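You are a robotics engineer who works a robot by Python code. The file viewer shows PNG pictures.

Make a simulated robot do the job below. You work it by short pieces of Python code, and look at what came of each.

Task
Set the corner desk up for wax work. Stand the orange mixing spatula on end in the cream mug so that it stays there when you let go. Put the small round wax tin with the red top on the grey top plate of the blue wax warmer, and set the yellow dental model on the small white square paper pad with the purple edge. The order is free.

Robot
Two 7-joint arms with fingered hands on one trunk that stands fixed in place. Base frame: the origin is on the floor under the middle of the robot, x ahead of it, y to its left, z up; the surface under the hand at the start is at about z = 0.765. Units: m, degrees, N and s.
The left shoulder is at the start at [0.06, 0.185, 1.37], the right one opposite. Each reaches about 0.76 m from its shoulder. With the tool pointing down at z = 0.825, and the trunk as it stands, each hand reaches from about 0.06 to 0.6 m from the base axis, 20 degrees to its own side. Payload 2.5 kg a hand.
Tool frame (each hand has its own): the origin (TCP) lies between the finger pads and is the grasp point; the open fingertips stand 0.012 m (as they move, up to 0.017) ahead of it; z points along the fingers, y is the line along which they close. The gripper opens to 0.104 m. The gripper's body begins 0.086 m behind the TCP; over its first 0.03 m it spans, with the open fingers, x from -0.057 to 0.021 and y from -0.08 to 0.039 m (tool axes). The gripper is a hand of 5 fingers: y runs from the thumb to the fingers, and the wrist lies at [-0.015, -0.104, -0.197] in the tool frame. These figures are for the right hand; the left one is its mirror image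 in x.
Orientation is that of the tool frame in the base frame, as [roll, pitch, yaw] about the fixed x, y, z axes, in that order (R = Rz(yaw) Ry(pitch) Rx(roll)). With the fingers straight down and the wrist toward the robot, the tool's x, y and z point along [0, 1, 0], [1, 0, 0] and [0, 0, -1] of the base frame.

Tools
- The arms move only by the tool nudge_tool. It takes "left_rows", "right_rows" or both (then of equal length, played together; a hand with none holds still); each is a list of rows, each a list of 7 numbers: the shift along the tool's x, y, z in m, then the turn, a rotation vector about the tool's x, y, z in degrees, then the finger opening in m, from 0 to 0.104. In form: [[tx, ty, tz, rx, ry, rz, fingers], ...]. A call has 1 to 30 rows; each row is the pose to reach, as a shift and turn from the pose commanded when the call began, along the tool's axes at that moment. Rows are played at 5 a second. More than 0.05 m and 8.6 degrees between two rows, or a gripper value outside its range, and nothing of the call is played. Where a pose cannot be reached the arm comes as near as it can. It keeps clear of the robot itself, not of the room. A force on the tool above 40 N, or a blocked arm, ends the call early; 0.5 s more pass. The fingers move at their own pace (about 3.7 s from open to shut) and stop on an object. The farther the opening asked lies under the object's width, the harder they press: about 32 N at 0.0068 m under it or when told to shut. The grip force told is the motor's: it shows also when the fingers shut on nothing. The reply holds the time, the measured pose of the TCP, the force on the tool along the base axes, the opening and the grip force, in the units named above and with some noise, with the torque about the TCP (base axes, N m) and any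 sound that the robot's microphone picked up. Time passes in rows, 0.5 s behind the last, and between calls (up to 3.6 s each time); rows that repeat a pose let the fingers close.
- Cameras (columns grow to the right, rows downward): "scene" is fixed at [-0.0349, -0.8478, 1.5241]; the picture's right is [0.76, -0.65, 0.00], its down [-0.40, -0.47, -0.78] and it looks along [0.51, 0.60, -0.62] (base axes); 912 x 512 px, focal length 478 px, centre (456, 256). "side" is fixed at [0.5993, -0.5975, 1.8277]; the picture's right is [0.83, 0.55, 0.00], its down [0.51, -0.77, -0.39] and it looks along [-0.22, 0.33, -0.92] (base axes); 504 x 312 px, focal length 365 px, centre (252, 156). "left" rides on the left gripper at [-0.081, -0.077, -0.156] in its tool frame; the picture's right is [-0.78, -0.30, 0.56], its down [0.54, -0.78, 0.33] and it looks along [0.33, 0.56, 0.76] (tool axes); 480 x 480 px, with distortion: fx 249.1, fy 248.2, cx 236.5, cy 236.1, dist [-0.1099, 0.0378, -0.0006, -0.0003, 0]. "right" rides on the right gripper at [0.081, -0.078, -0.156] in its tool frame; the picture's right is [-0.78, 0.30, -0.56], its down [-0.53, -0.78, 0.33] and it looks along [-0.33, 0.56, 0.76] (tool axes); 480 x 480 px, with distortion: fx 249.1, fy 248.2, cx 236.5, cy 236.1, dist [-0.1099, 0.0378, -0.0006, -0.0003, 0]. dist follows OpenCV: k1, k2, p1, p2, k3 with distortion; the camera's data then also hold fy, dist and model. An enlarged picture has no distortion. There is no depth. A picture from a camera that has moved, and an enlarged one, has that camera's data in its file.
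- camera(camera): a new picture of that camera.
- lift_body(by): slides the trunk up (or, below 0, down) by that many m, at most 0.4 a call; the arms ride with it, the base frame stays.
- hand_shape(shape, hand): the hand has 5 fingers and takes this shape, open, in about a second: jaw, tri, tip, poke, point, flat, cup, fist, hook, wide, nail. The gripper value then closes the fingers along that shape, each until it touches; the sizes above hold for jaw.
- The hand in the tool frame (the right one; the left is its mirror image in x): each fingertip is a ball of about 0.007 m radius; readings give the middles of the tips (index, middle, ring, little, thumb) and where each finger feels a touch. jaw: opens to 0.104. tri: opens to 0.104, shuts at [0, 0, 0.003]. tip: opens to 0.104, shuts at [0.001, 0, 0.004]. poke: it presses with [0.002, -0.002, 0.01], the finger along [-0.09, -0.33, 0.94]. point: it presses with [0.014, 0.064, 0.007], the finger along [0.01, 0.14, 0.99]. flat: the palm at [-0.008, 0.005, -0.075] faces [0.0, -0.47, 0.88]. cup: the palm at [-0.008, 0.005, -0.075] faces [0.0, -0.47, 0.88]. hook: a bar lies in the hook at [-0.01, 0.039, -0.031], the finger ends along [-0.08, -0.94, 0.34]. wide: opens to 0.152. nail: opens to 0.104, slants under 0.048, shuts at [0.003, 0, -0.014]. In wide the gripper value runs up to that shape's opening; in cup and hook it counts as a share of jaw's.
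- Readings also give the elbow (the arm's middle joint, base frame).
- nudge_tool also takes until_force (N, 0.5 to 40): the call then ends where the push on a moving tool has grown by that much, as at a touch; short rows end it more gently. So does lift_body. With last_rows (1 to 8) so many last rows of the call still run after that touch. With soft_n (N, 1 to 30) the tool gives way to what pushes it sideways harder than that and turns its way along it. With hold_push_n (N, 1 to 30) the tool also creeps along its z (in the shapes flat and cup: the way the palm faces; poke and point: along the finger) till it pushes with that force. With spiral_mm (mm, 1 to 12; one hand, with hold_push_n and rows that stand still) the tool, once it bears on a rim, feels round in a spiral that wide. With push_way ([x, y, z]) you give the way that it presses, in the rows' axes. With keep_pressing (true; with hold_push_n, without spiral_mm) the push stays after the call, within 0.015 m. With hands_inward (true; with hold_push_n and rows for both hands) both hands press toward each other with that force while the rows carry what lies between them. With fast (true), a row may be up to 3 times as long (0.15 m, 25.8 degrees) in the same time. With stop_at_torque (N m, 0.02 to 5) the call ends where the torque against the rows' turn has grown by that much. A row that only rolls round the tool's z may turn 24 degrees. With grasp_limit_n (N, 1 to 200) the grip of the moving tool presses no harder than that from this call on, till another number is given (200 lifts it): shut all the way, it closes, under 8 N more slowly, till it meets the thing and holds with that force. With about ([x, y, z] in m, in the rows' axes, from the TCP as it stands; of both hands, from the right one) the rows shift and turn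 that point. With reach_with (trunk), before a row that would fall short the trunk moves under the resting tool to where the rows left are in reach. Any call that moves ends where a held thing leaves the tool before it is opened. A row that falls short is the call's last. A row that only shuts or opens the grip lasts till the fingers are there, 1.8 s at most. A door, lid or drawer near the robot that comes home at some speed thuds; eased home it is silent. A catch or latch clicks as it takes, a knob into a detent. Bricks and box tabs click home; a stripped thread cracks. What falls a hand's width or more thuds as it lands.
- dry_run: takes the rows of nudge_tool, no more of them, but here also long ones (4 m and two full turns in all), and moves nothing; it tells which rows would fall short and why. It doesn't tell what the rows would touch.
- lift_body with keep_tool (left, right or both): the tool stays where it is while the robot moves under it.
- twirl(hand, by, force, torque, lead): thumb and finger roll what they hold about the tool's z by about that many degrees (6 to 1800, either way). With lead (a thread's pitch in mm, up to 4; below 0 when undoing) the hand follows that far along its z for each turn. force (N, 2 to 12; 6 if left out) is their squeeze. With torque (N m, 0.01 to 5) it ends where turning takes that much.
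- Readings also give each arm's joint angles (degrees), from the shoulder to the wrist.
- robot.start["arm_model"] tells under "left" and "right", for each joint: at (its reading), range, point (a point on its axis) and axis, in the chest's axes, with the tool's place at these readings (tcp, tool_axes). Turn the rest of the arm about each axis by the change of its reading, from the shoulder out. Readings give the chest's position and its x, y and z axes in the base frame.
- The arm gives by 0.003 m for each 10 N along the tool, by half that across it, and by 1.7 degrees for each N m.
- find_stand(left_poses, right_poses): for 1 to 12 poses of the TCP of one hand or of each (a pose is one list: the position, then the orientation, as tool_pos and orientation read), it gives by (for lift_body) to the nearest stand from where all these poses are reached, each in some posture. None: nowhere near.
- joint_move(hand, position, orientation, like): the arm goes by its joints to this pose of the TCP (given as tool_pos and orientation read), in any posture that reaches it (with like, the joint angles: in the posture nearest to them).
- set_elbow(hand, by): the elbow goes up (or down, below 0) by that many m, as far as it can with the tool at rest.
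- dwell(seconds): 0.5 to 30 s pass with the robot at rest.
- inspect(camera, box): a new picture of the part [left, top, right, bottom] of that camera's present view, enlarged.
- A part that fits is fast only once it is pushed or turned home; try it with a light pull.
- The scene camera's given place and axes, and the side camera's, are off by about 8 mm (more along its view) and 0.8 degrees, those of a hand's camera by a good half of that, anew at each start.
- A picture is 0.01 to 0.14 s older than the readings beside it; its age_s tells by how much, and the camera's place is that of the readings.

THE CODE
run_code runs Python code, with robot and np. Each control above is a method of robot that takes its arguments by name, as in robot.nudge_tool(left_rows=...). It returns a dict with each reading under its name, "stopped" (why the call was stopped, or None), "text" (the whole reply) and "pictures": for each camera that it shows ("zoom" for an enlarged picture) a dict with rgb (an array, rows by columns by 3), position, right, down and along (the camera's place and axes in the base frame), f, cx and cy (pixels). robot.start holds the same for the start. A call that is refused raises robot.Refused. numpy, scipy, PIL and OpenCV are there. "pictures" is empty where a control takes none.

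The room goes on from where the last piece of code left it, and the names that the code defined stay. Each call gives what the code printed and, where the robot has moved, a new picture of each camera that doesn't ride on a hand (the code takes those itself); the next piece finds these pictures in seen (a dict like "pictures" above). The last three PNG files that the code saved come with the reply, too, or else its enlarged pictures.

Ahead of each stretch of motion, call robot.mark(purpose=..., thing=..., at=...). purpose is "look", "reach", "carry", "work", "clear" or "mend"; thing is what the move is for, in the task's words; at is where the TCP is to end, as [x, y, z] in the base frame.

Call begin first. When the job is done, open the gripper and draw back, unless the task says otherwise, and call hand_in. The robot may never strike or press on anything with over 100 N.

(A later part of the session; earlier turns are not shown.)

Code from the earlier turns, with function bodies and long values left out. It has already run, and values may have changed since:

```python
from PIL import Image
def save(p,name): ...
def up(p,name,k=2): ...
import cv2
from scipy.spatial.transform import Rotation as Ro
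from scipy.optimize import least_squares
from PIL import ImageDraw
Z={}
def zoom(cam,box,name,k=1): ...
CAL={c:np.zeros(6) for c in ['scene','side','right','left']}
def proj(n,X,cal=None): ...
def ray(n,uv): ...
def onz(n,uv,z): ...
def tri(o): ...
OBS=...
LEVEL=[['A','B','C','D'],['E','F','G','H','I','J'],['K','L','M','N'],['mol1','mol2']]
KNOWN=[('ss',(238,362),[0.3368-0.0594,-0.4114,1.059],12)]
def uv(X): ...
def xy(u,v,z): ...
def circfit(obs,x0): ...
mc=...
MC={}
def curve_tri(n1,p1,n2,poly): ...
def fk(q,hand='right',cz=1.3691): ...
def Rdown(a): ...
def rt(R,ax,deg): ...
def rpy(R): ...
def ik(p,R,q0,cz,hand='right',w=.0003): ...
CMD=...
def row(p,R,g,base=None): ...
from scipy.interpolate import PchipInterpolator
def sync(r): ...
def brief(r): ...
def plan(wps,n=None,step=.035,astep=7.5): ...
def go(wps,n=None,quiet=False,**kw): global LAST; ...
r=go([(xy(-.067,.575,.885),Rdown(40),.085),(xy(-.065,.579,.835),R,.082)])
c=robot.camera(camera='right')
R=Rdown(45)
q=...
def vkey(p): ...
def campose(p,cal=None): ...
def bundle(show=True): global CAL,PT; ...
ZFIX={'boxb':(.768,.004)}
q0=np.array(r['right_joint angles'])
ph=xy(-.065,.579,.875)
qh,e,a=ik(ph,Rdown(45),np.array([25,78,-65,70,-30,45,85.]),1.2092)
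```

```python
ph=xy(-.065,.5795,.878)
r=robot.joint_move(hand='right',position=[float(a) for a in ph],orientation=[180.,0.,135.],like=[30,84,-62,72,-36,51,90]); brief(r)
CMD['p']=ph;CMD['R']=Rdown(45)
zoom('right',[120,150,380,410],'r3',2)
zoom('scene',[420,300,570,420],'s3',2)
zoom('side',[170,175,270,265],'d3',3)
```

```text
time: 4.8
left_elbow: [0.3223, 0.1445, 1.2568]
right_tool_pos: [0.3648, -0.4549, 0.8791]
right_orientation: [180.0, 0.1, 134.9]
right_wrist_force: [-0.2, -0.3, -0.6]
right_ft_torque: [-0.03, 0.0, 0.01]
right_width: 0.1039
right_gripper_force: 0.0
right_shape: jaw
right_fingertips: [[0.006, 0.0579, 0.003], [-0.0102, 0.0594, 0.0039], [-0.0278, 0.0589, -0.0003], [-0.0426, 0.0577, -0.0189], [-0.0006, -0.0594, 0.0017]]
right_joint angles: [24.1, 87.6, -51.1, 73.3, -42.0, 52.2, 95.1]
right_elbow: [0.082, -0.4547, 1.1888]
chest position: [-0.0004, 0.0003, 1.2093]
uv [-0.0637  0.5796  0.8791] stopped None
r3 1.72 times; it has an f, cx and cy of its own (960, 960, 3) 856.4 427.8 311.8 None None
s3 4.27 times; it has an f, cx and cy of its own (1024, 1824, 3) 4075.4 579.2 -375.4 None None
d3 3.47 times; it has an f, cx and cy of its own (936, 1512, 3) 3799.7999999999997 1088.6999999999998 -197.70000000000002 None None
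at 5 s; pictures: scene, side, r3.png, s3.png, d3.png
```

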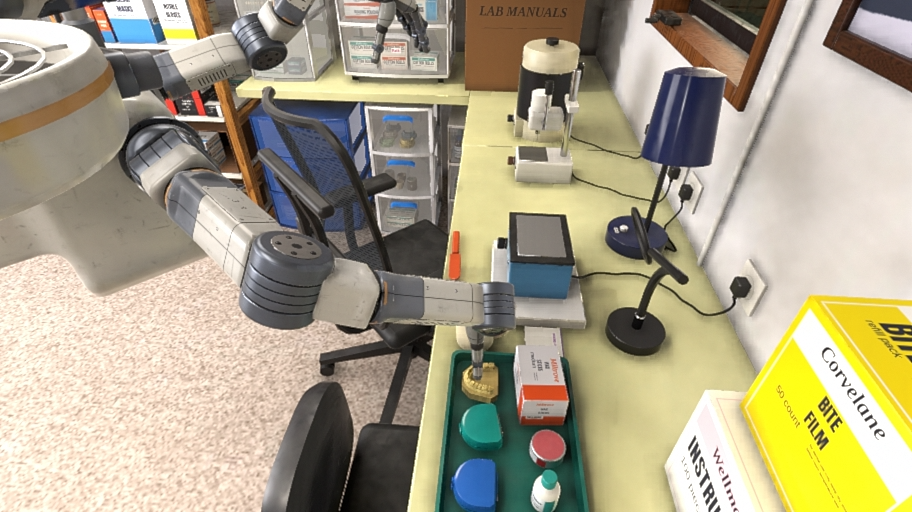

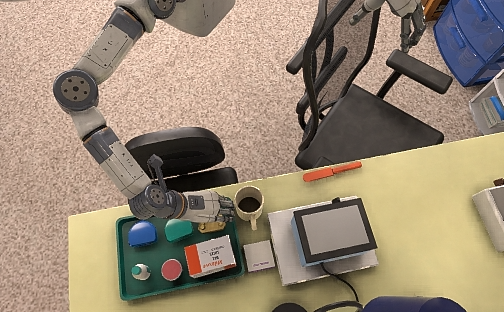

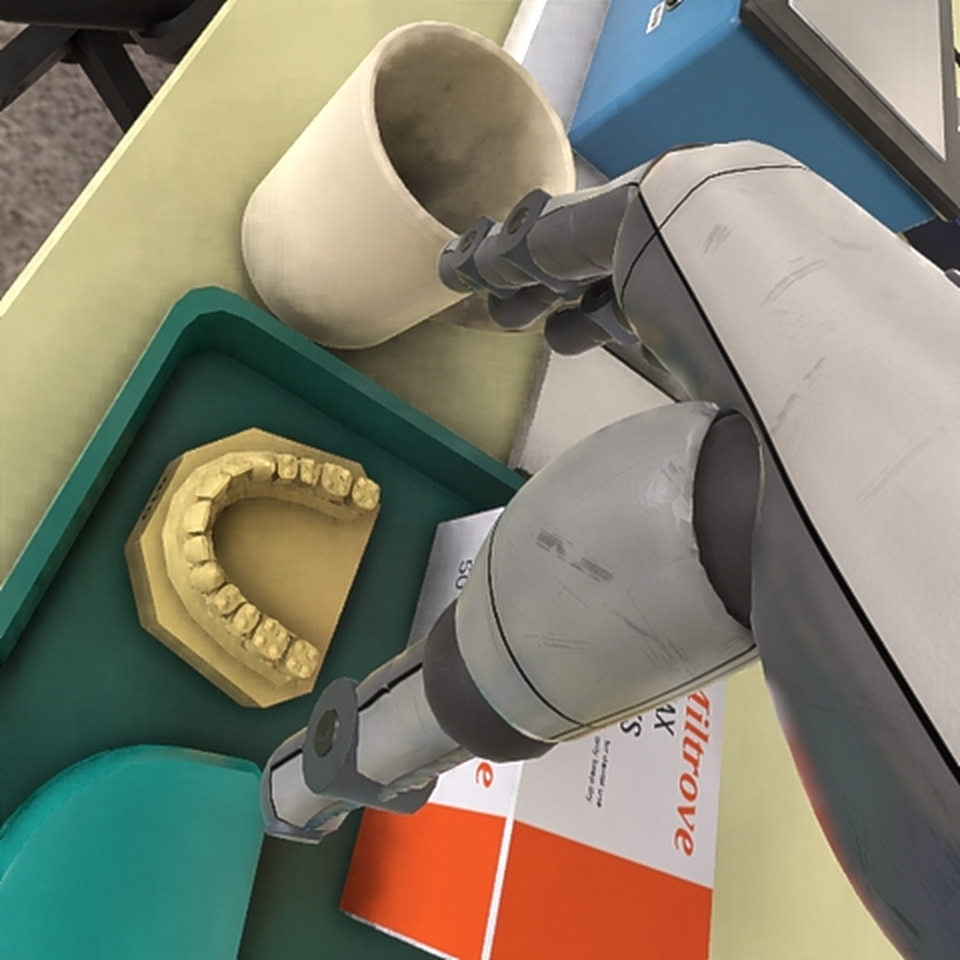

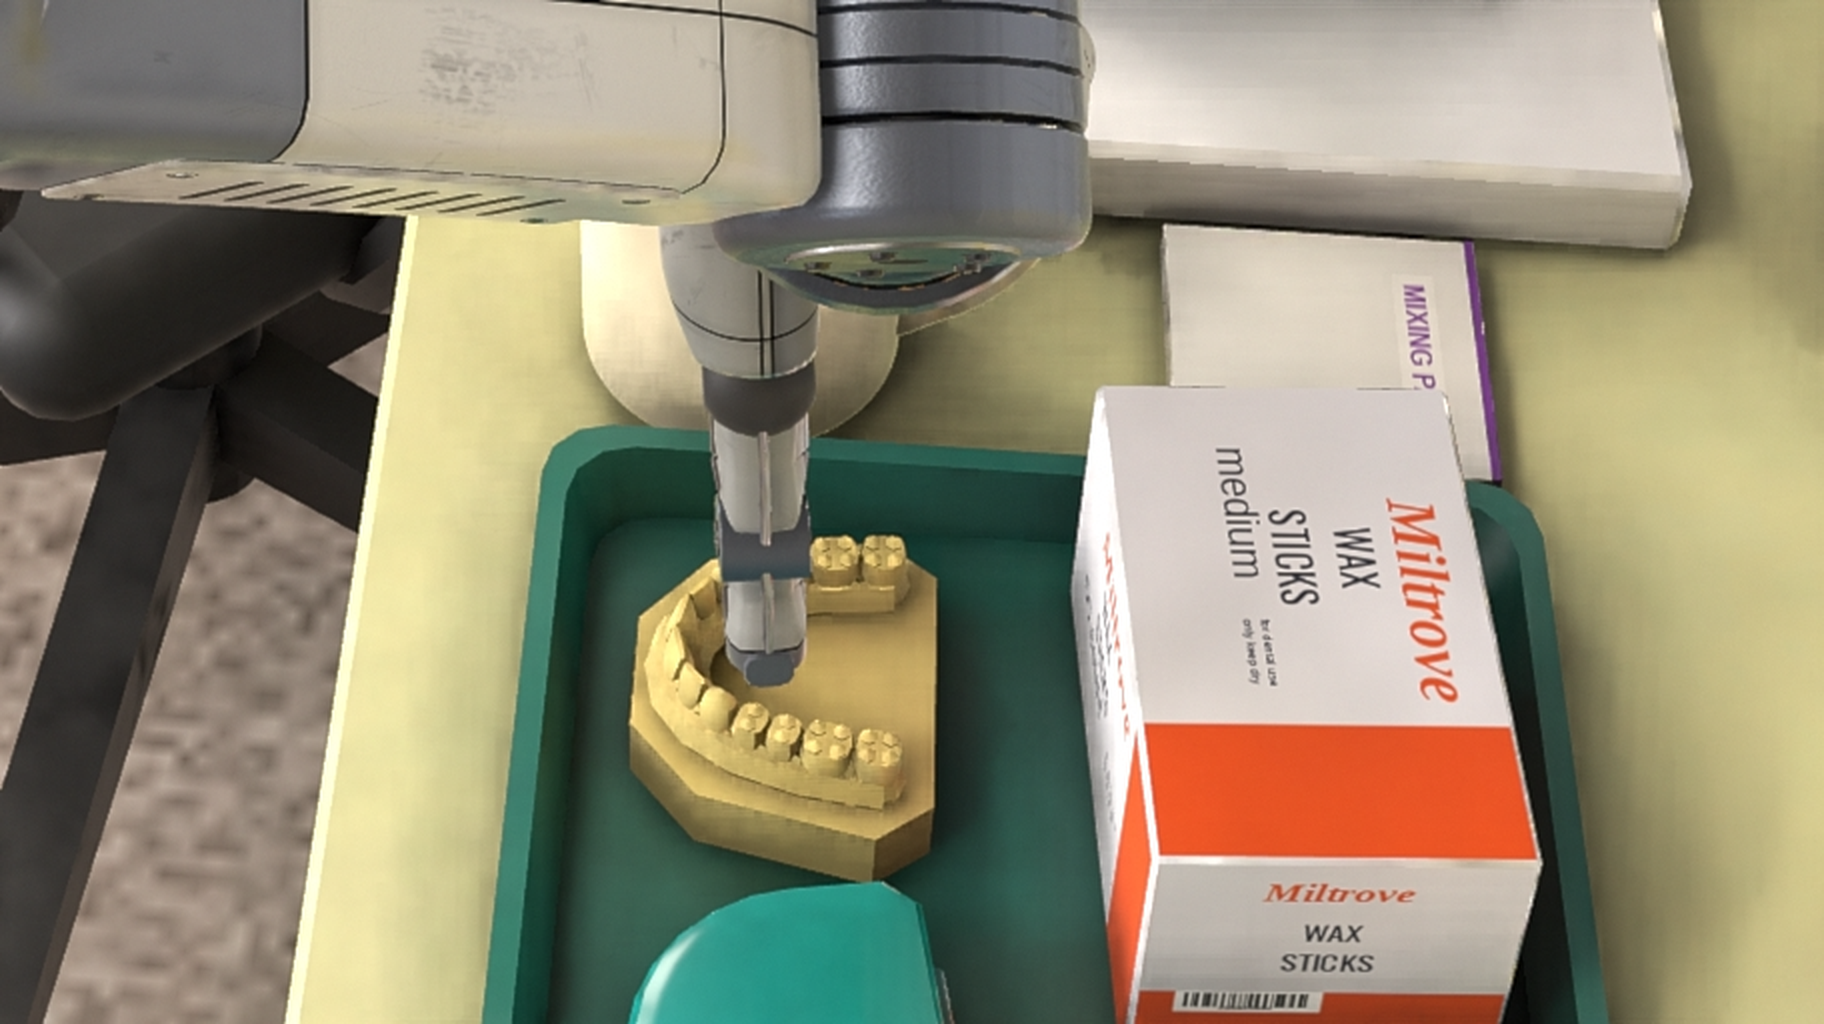

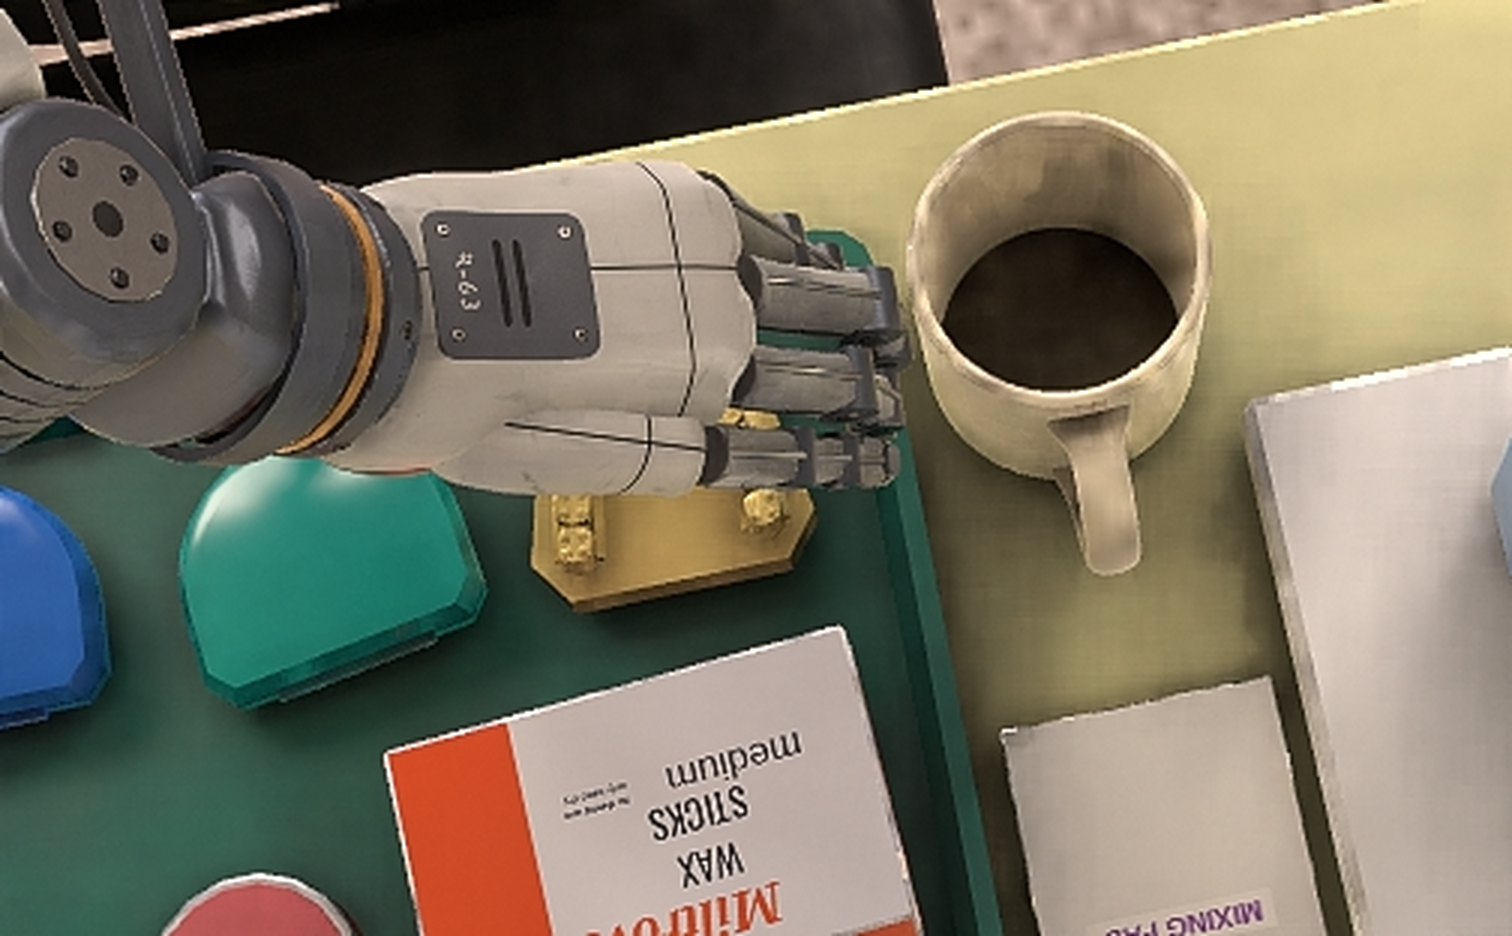

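```python
OBS['mol1']['r3']=(367,493);OBS['mol2']['r3']=(303,657);OBS['D']['r3']=(946,158);OBS['boxb']['r3']=(441,523);OBS['I']['r3']=(513,819);OBS['J']['r3']=(712,888)
OBS['m7']=dict(sm=(225,184),rm=(322,616),dm=(627,279),r3=(254,428))
OBS['m2']=dict(s3=(935,803),rm=(566,772),dm=(465,471),r3=(312,692))
OBS['m3']=dict(s3=(874,839),dm=(430,437),r3=(263,707))
OBS['m4']['r3']=(160,622)
bundle()
def overlay(n,pts,name,rad=.007,col=(255,0,255)):
    im=Image.fromarray(Z[n]['rgb']).copy();d=ImageDraw.Draw(im);c,R=campose(Z[n])
    for X in pts:
        q=proj(n,X);rr=rad*Z[n]['f']/((X-c)@R[:,2]);d.ellipse([q[0]-rr,q[1]-rr,q[0]+rr,q[1]+rr],outline=col,width=2)
    im.save(name)
tips=np.array(r['right_fingertips']); now=[CMD['p']+CMD['R']@t for t in tips]
t2=tips.copy(); t2[:,1]-=np.sign(t2[:,1])*.011
pl=[xy(-.065,.5795,.781)+CMD['R']@t for t in t2]
overlay('r3',now+pl,'o1.png');overlay('dm',pl,'o2.png');overlay('s3',now,'o3.png')
```

```text
scene [ 0.0048 -0.0091  0.0053] [-0.619   0.3358  1.2159]
side [0.0182 0.0292 0.0087] [ 1.5256 -0.3976  0.763 ]
right [-0.0002 -0.0132  0.0084] [-0.7338 -1.7239 -1.5475]
left [ 0.0005 -0.0059  0.0097] [ 0.0954 -0.0285  0.5394]
view [0.0043 0.0001 0.0021] [-0.1138  0.3321  2.2663]
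view [ 0.0017  0.0025 -0.0009] [-0.2371 -0.0373  2.3483]
view [-0.006  -0.0051 -0.0007] [ 0.1326 -0.8076 -5.075 ]
A [0.3291 0.6552 0.8913] 3.3
B [0.3275 0.7544 0.8908] 3.5
C [0.1782 0.7523 0.8901] 4.6
D [0.1771 0.6588 0.8943] 87.5
E [-0.0144  0.6488  0.8289] 2.7
F [-0.011   0.7224  0.8281] 5.1
G [-0.1296  0.7294  0.8282] 2.8
H [-0.1338  0.6545  0.8284] 1.1
I [-0.1007  0.6538  0.8289] 19.8
J [-0.0926  0.7288  0.8286] 36.4
K [0.0954 0.6719 0.7637] 2.0
L [0.094  0.7459 0.7638] 4.8
M [0.0198 0.7445 0.7638] 0.9
N [0.0209 0.6701 0.7632] 1.8
sp1 [0.3319 0.4961 0.7699] 3.8
sp2 [0.3327 0.5215 0.7699] 3.9
cap [-0.2648  0.6864  0.832 ] 4.0
btn [0.431  0.9463 0.7925] 2.5
mol1 [-0.0301  0.6009  0.7871] 23.3
mol2 [-0.082   0.6006  0.7872] 6.3
m8 [-0.0175  0.6023  0.7759] 1.9
m4 [-0.0886  0.5618  0.7741] 19.2
boxb [-0.0143  0.6442  0.759 ] 18.0
scr1 [0.2695 0.6363 0.86  ] 1.3
scr2 [0.3195 0.637  0.8602] 1.1
m7 [-0.0252  0.5612  0.7718] 26.0
m2 [-0.0868  0.6131  0.7752] 3.9
m3 [-0.097   0.6001  0.776 ] 5.4
cost 4343.233070392091
at 5 s; pictures: o1.png, o2.png, o3.png
```

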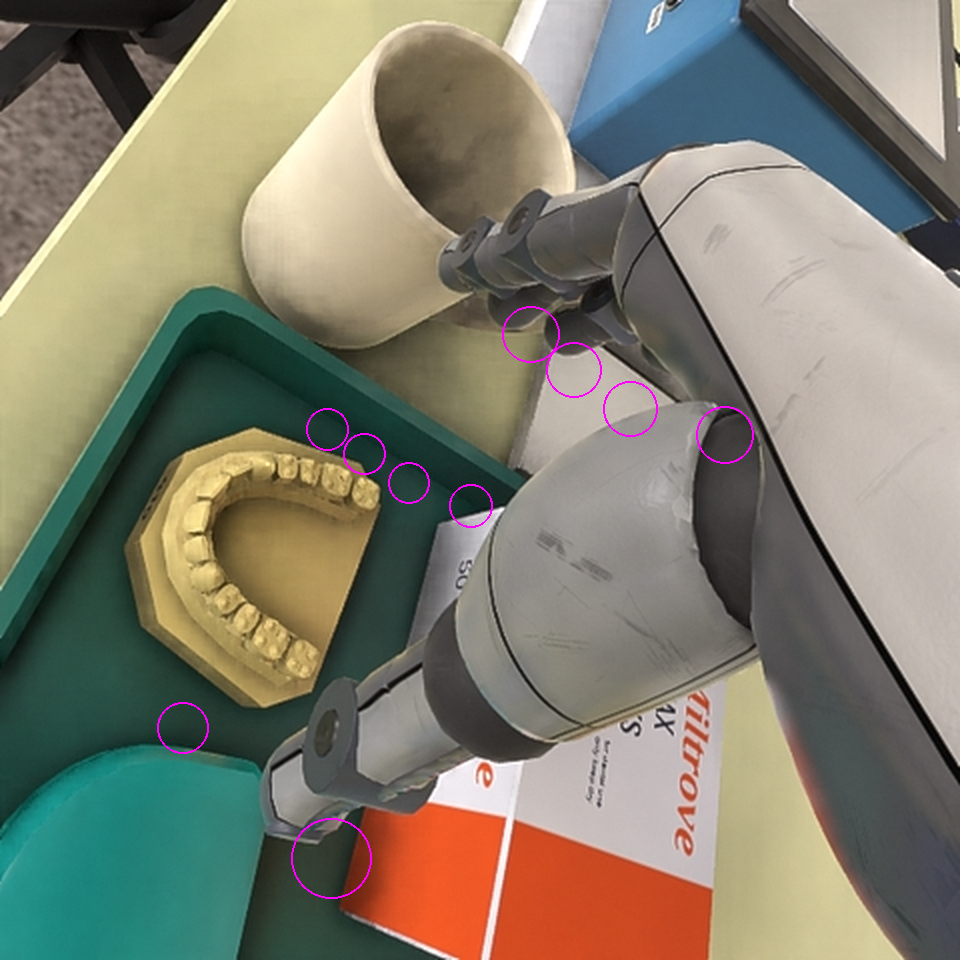

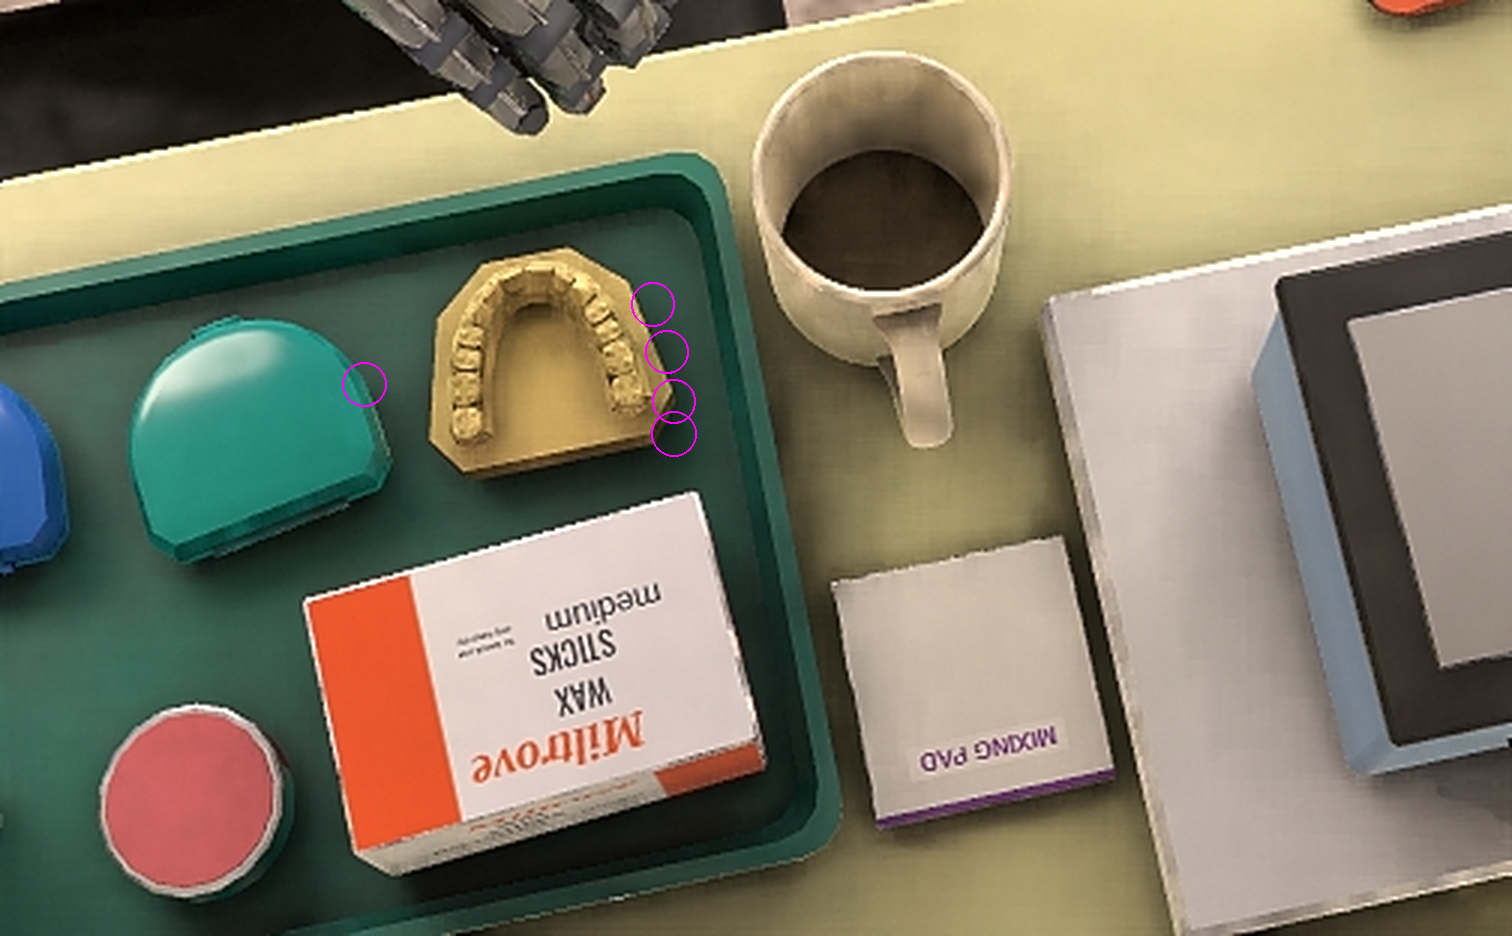

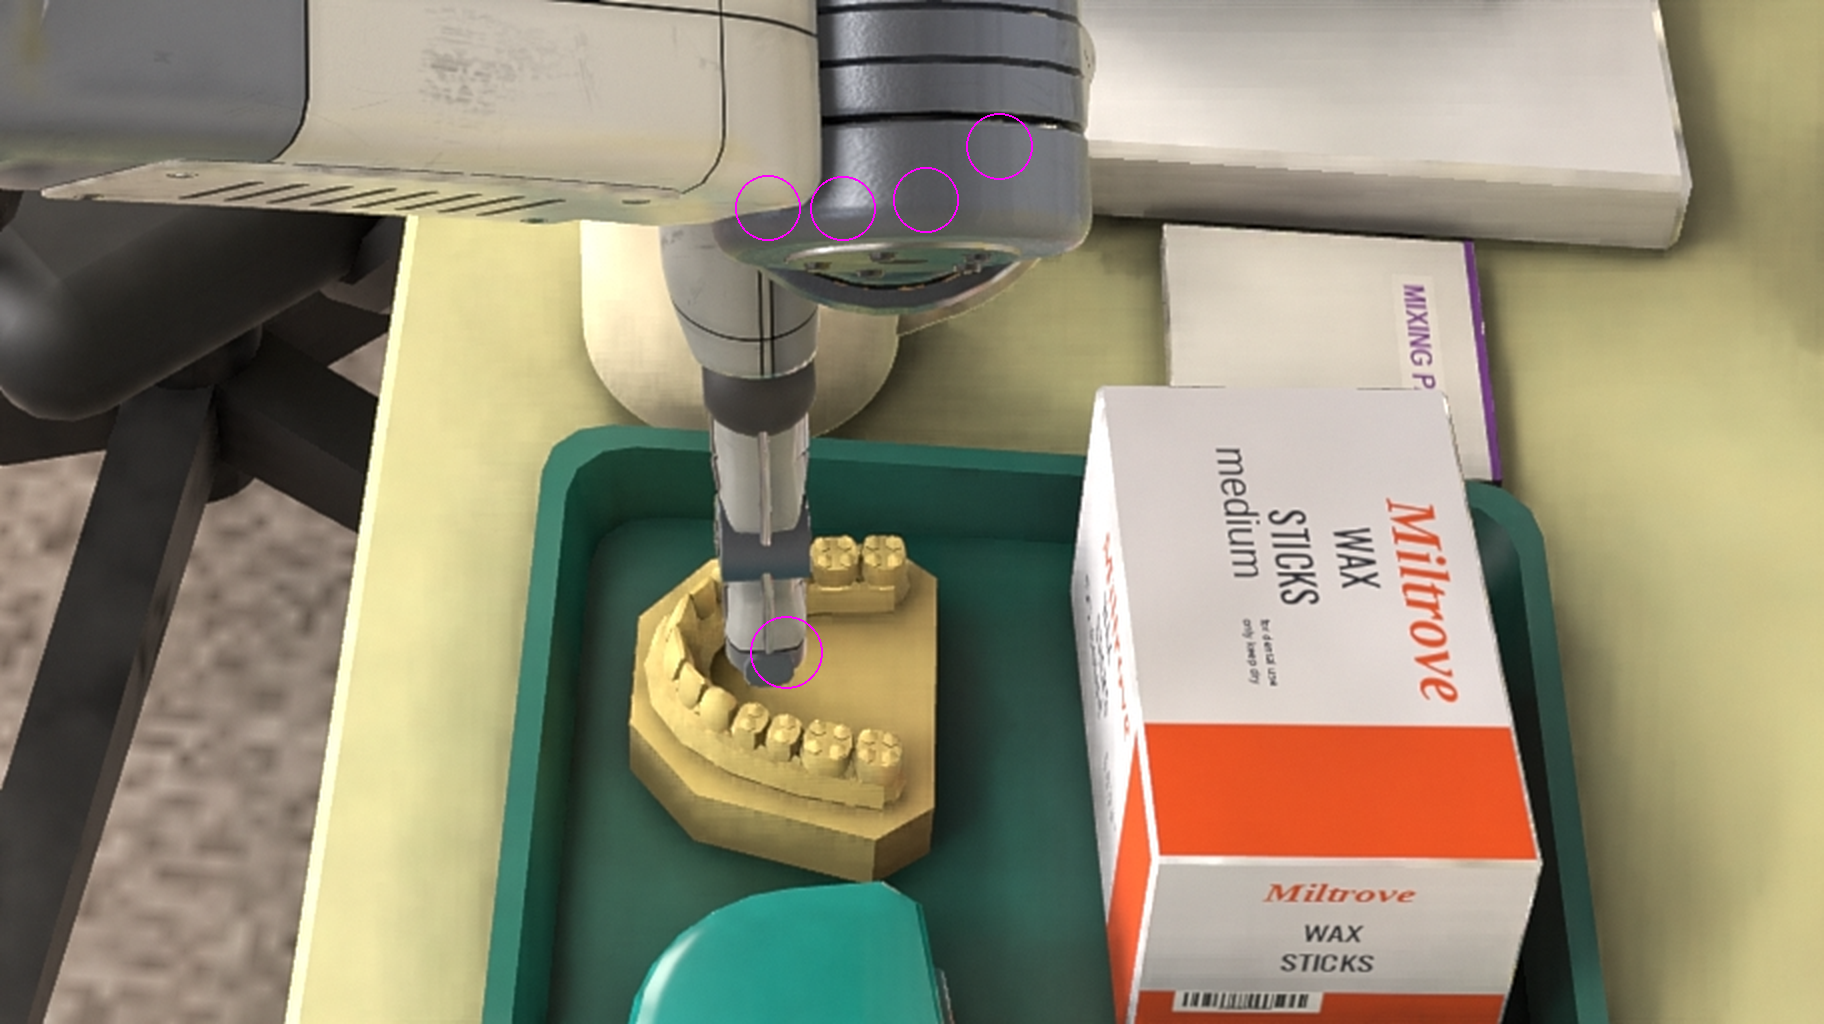

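```python
del OBS['D']['r3']; OBS['C']['r3']=(946,158)
for k in CAL: CAL[k]=np.zeros(6)
KNOWN.append(('s3',(766,650),now[4],8))
bundle()
overlay('r3',now+pl,'o1.png');overlay('dm',pl,'o2.png')
print(proj('s3',now[4]))
```

```text
scene [0.0047 0.0032 0.0065] [-0.0184  0.2617 -0.1227]
side [-0.0033 -0.0003  0.0037] [-0.0585  0.2567 -0.0173]
right [ 0.0046 -0.0031  0.0038] [-0.0276 -0.5356 -0.0266]
left [ 0.0003 -0.001   0.0019] [ 0.1849  0.1975 -0.0836]
view [ 0.0013  0.     -0.0005] [ 0.1548 -0.0044 -0.0821]
view [-0.001   0.0002 -0.0001] [-0.0684 -0.058  -0.0452]
view [ 0.0006 -0.0008  0.0008] [-0.0946 -0.0969  0.1193]
A [0.3219 0.6512 0.9003] 1.8
B [0.3218 0.7503 0.9008] 1.5
C [0.1721 0.7497 0.9004] 3.0
D [0.1722 0.6509 0.9004] 1.2
E [-0.0221  0.6501  0.8397] 3.2
F [-0.0177  0.7232  0.8395] 1.8
G [-0.1362  0.731   0.8398] 0.9
H [-0.1413  0.6571  0.8396] 0.4
I [-0.1101  0.6562  0.8395] 1.9
J [-0.1053  0.729   0.8396] 1.5
K [0.0882 0.6735 0.775 ] 0.7
L [0.088  0.7474 0.7755] 2.1
M [0.0137 0.7471 0.7755] 1.7
N [0.0139 0.6727 0.7746] 2.3
sp1 [0.3239 0.4953 0.7746] 3.0
sp2 [0.3248 0.5206 0.7753] 3.7
cap [-0.2702  0.6903  0.8443] 0.8
btn [0.4231 0.9364 0.8114] 0.3
mol1 [-0.038   0.6051  0.7988] 2.7
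mol2 [-0.0894  0.6046  0.7986] 2.1
m8 [-0.025   0.6052  0.7856] 0.4
m4 [-0.0946  0.5664  0.7844] 2.7
boxb [-0.0224  0.6484  0.771 ] 1.9
scr1 [0.2629 0.6348 0.8672] 0.8
scr2 [0.3129 0.6348 0.8674] 0.7
m7 [-0.033   0.5663  0.7857] 1.4
m2 [-0.094   0.617   0.7859] 2.1
m3 [-0.1034  0.6043  0.7854] 0.7
cost 57.10808562308301
[768.6482 640.8845]
at 5 s; pictures: o1.png, o2.png
```

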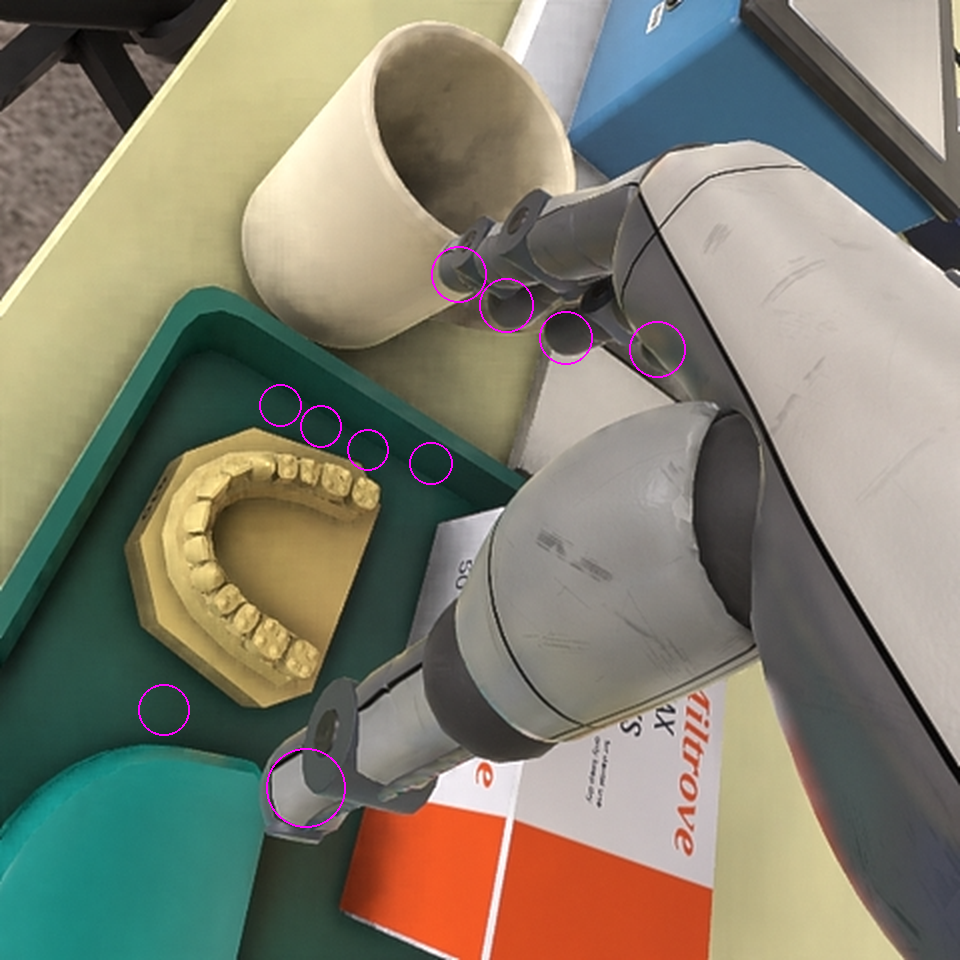

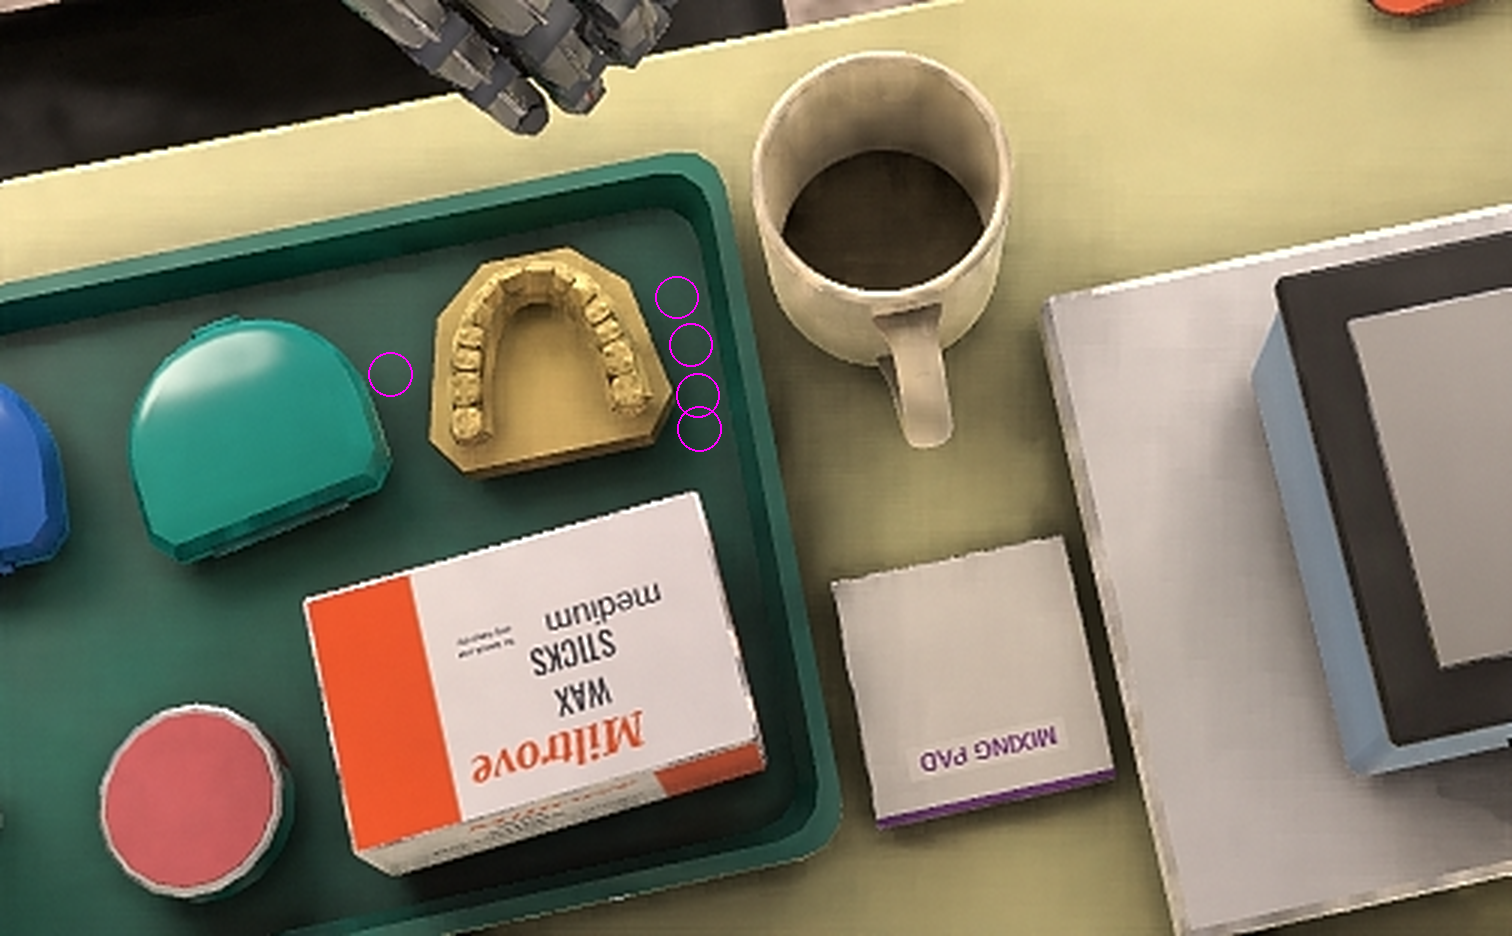

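```python
R=Rdown(45)
robot.mark(purpose='reach',thing='yellow dental model',at=[float(a) for a in xy(-.0633,.581,.782)])
r=go([(xy(-.0645,.580,.868),R,.082),(xy(-.0633,.581,.806),R,.082)],n=7)
zoom('right',[150,170,370,390],'r4',2)
zoom('side',[170,175,270,265],'d4',3)
```

```text
time: 6.6
left_elbow: [0.3223, 0.1445, 1.2568]
right_tool_pos: [0.3663, -0.4568, 0.8059]
right_orientation: [-179.9, 0.1, 134.9]
right_wrist_force: [0.2, 0.6, 0.0]
right_ft_torque: [-0.04, 0.0, -0.01]
right_width: 0.0849
right_gripper_force: 6.3
right_shape: jaw
right_fingertips: [[0.0061, 0.0495, 0.0049], [-0.0112, 0.0477, 0.0043], [-0.0266, 0.0489, 0.0005], [-0.0426, 0.0492, -0.0141], [0.0, -0.047, 0.0031]]
right_joint angles: [22.3, 76.1, -52.3, 61.3, -42.7, 50.7, 87.3]
right_elbow: [0.1003, -0.4451, 1.1399]
right joints allow a turn about the tool's z of: [30.0, -40.0]
chest position: [-0.0003, 0.0003, 1.2093]
uv [-0.064   0.582   0.8059] stopped None
r4 2.05 times; it has an f, cx and cy of its own (960, 960, 3) 1022.8 374.0 282.4 None None
d4 3.47 times; it has an f, cx and cy of its own (936, 1512, 3) 3799.7999999999997 1088.6999999999998 -197.70000000000002 None None
at 7 s; pictures: scene, side, r4.png, d4.png
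```

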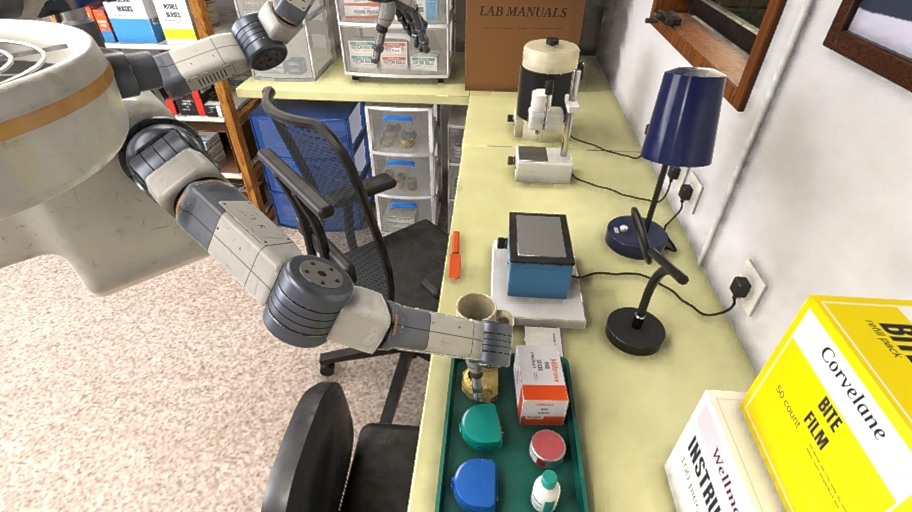

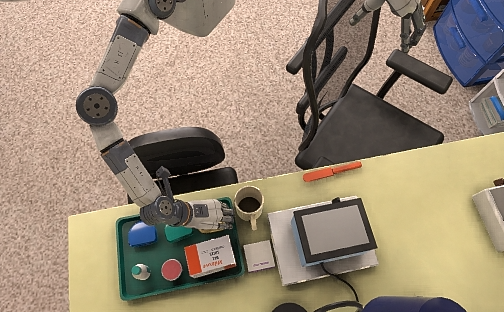

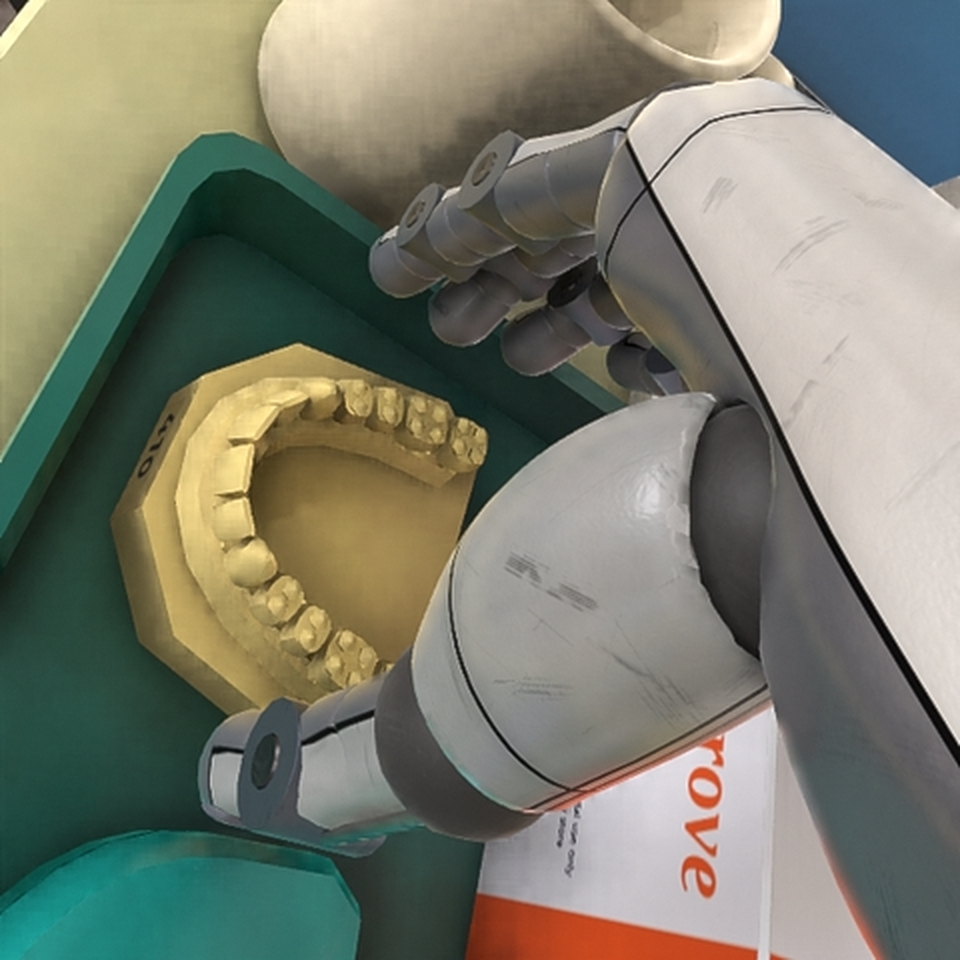

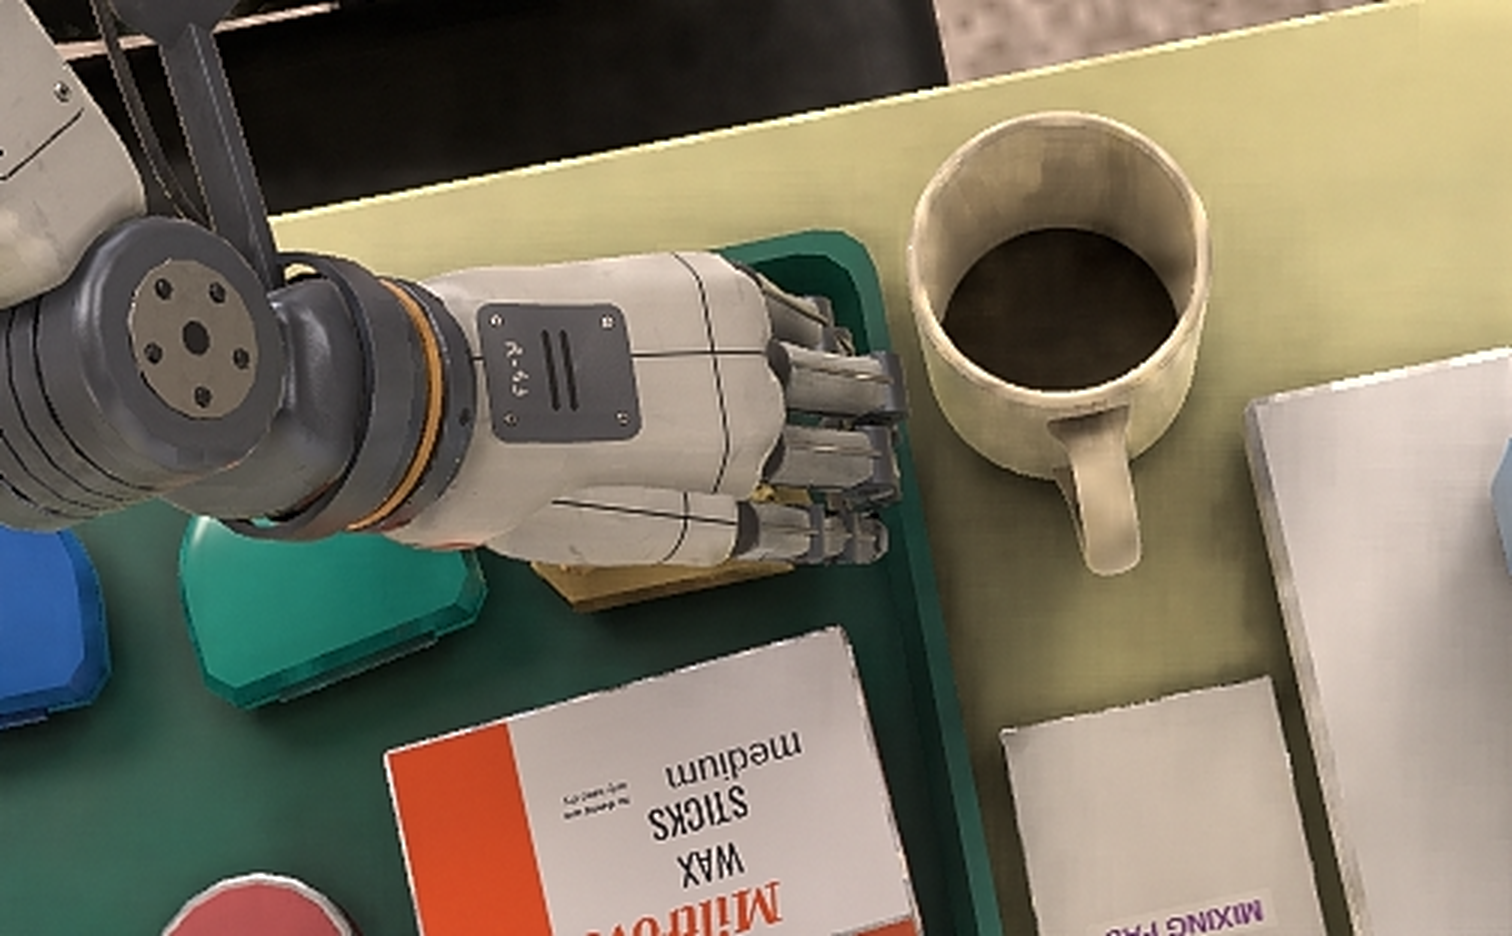

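```python
r=go([(xy(-.0633,.581,.7825),R,.082)],n=5,until_force=4)
def grip(g,n=1,**kw):
    global LAST
    r=robot.nudge_tool(right_rows=[[0,0,0,0,0,0,g]]*n,**kw); CMD['g']=g; LAST=r; brief(r); return r
if not r['stopped']:
    r=grip(.055,2,grasp_limit_n=12)
zoom('right',[150,170,370,390],'r5',2)
```

```text
time: 8.0
left_elbow: [0.3223, 0.1445, 1.2568]
right_tool_pos: [0.3666, -0.4559, 0.7825]
right_orientation: [-179.9, 0.1, 134.9]
right_wrist_force: [-0.6, -1.5, 0.8]
right_ft_torque: [0.01, -0.04, 0.0]
right_width: 0.0814
right_gripper_force: 0.1
right_shape: jaw
right_fingertips: [[0.0063, 0.0474, 0.0038], [-0.0112, 0.0477, 0.0043], [-0.0266, 0.0489, 0.0005], [-0.0426, 0.0492, -0.0141], [-0.0004, -0.0488, 0.0032]]
right_touch: [-, [-0.0104, 0.0616, -0.003], -, -, -]
right_joint angles: [22.5, 71.6, -52.4, 55.6, -43.1, 51.3, 84.1]
right_elbow: [0.1097, -0.4365, 1.1201]
right joints allow a turn about the tool's z of: [30.0, -30.0]
chest position: [-0.0004, 0.0003, 1.2093]
uv [-0.0631  0.5816  0.7825] stopped None
time: 9.3
left_elbow: [0.3223, 0.1445, 1.2568]
right_tool_pos: [0.3668, -0.4554, 0.7824]
right_orientation: [-179.9, 0.1, 134.9]
right_wrist_force: [1.5, 0.7, -0.1]
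right_mean force: [-0.33, -0.21, 0.11]
right_ft_torque: [-0.02, 0.0, -0.03]
right_width: 0.0644
right_gripper_force: 11.9
right_shape: jaw
right_fingertips: [[0.0064, 0.0381, 0.0037], [-0.0114, 0.0411, 0.0048], [-0.0275, 0.0432, -0.0003], [-0.0436, 0.0372, -0.0123], [0.0008, -0.0385, 0.0035]]
right_touch: [[0.0043, 0.0335, 0.0046], [-0.0119, 0.0367, 0.0042], [-0.0253, 0.038, 0.0004], -, [-0.0004, -0.0335, 0.0034]]
right_joint angles: [22.5, 71.5, -52.4, 55.6, -43.1, 51.3, 84.3]
right_elbow: [0.1097, -0.4365, 1.1201]
right joints allow a turn about the tool's z of: [30.0, -30.0]
chest position: [-0.0003, 0.0003, 1.2093]
uv [-0.0626  0.5814  0.7824] stopped None
r5 2.05 times; it has an f, cx and cy of its own (960, 960, 3) 1022.8 374.0 282.4 None None
at 9 s; pictures: scene, side, r5.png
```

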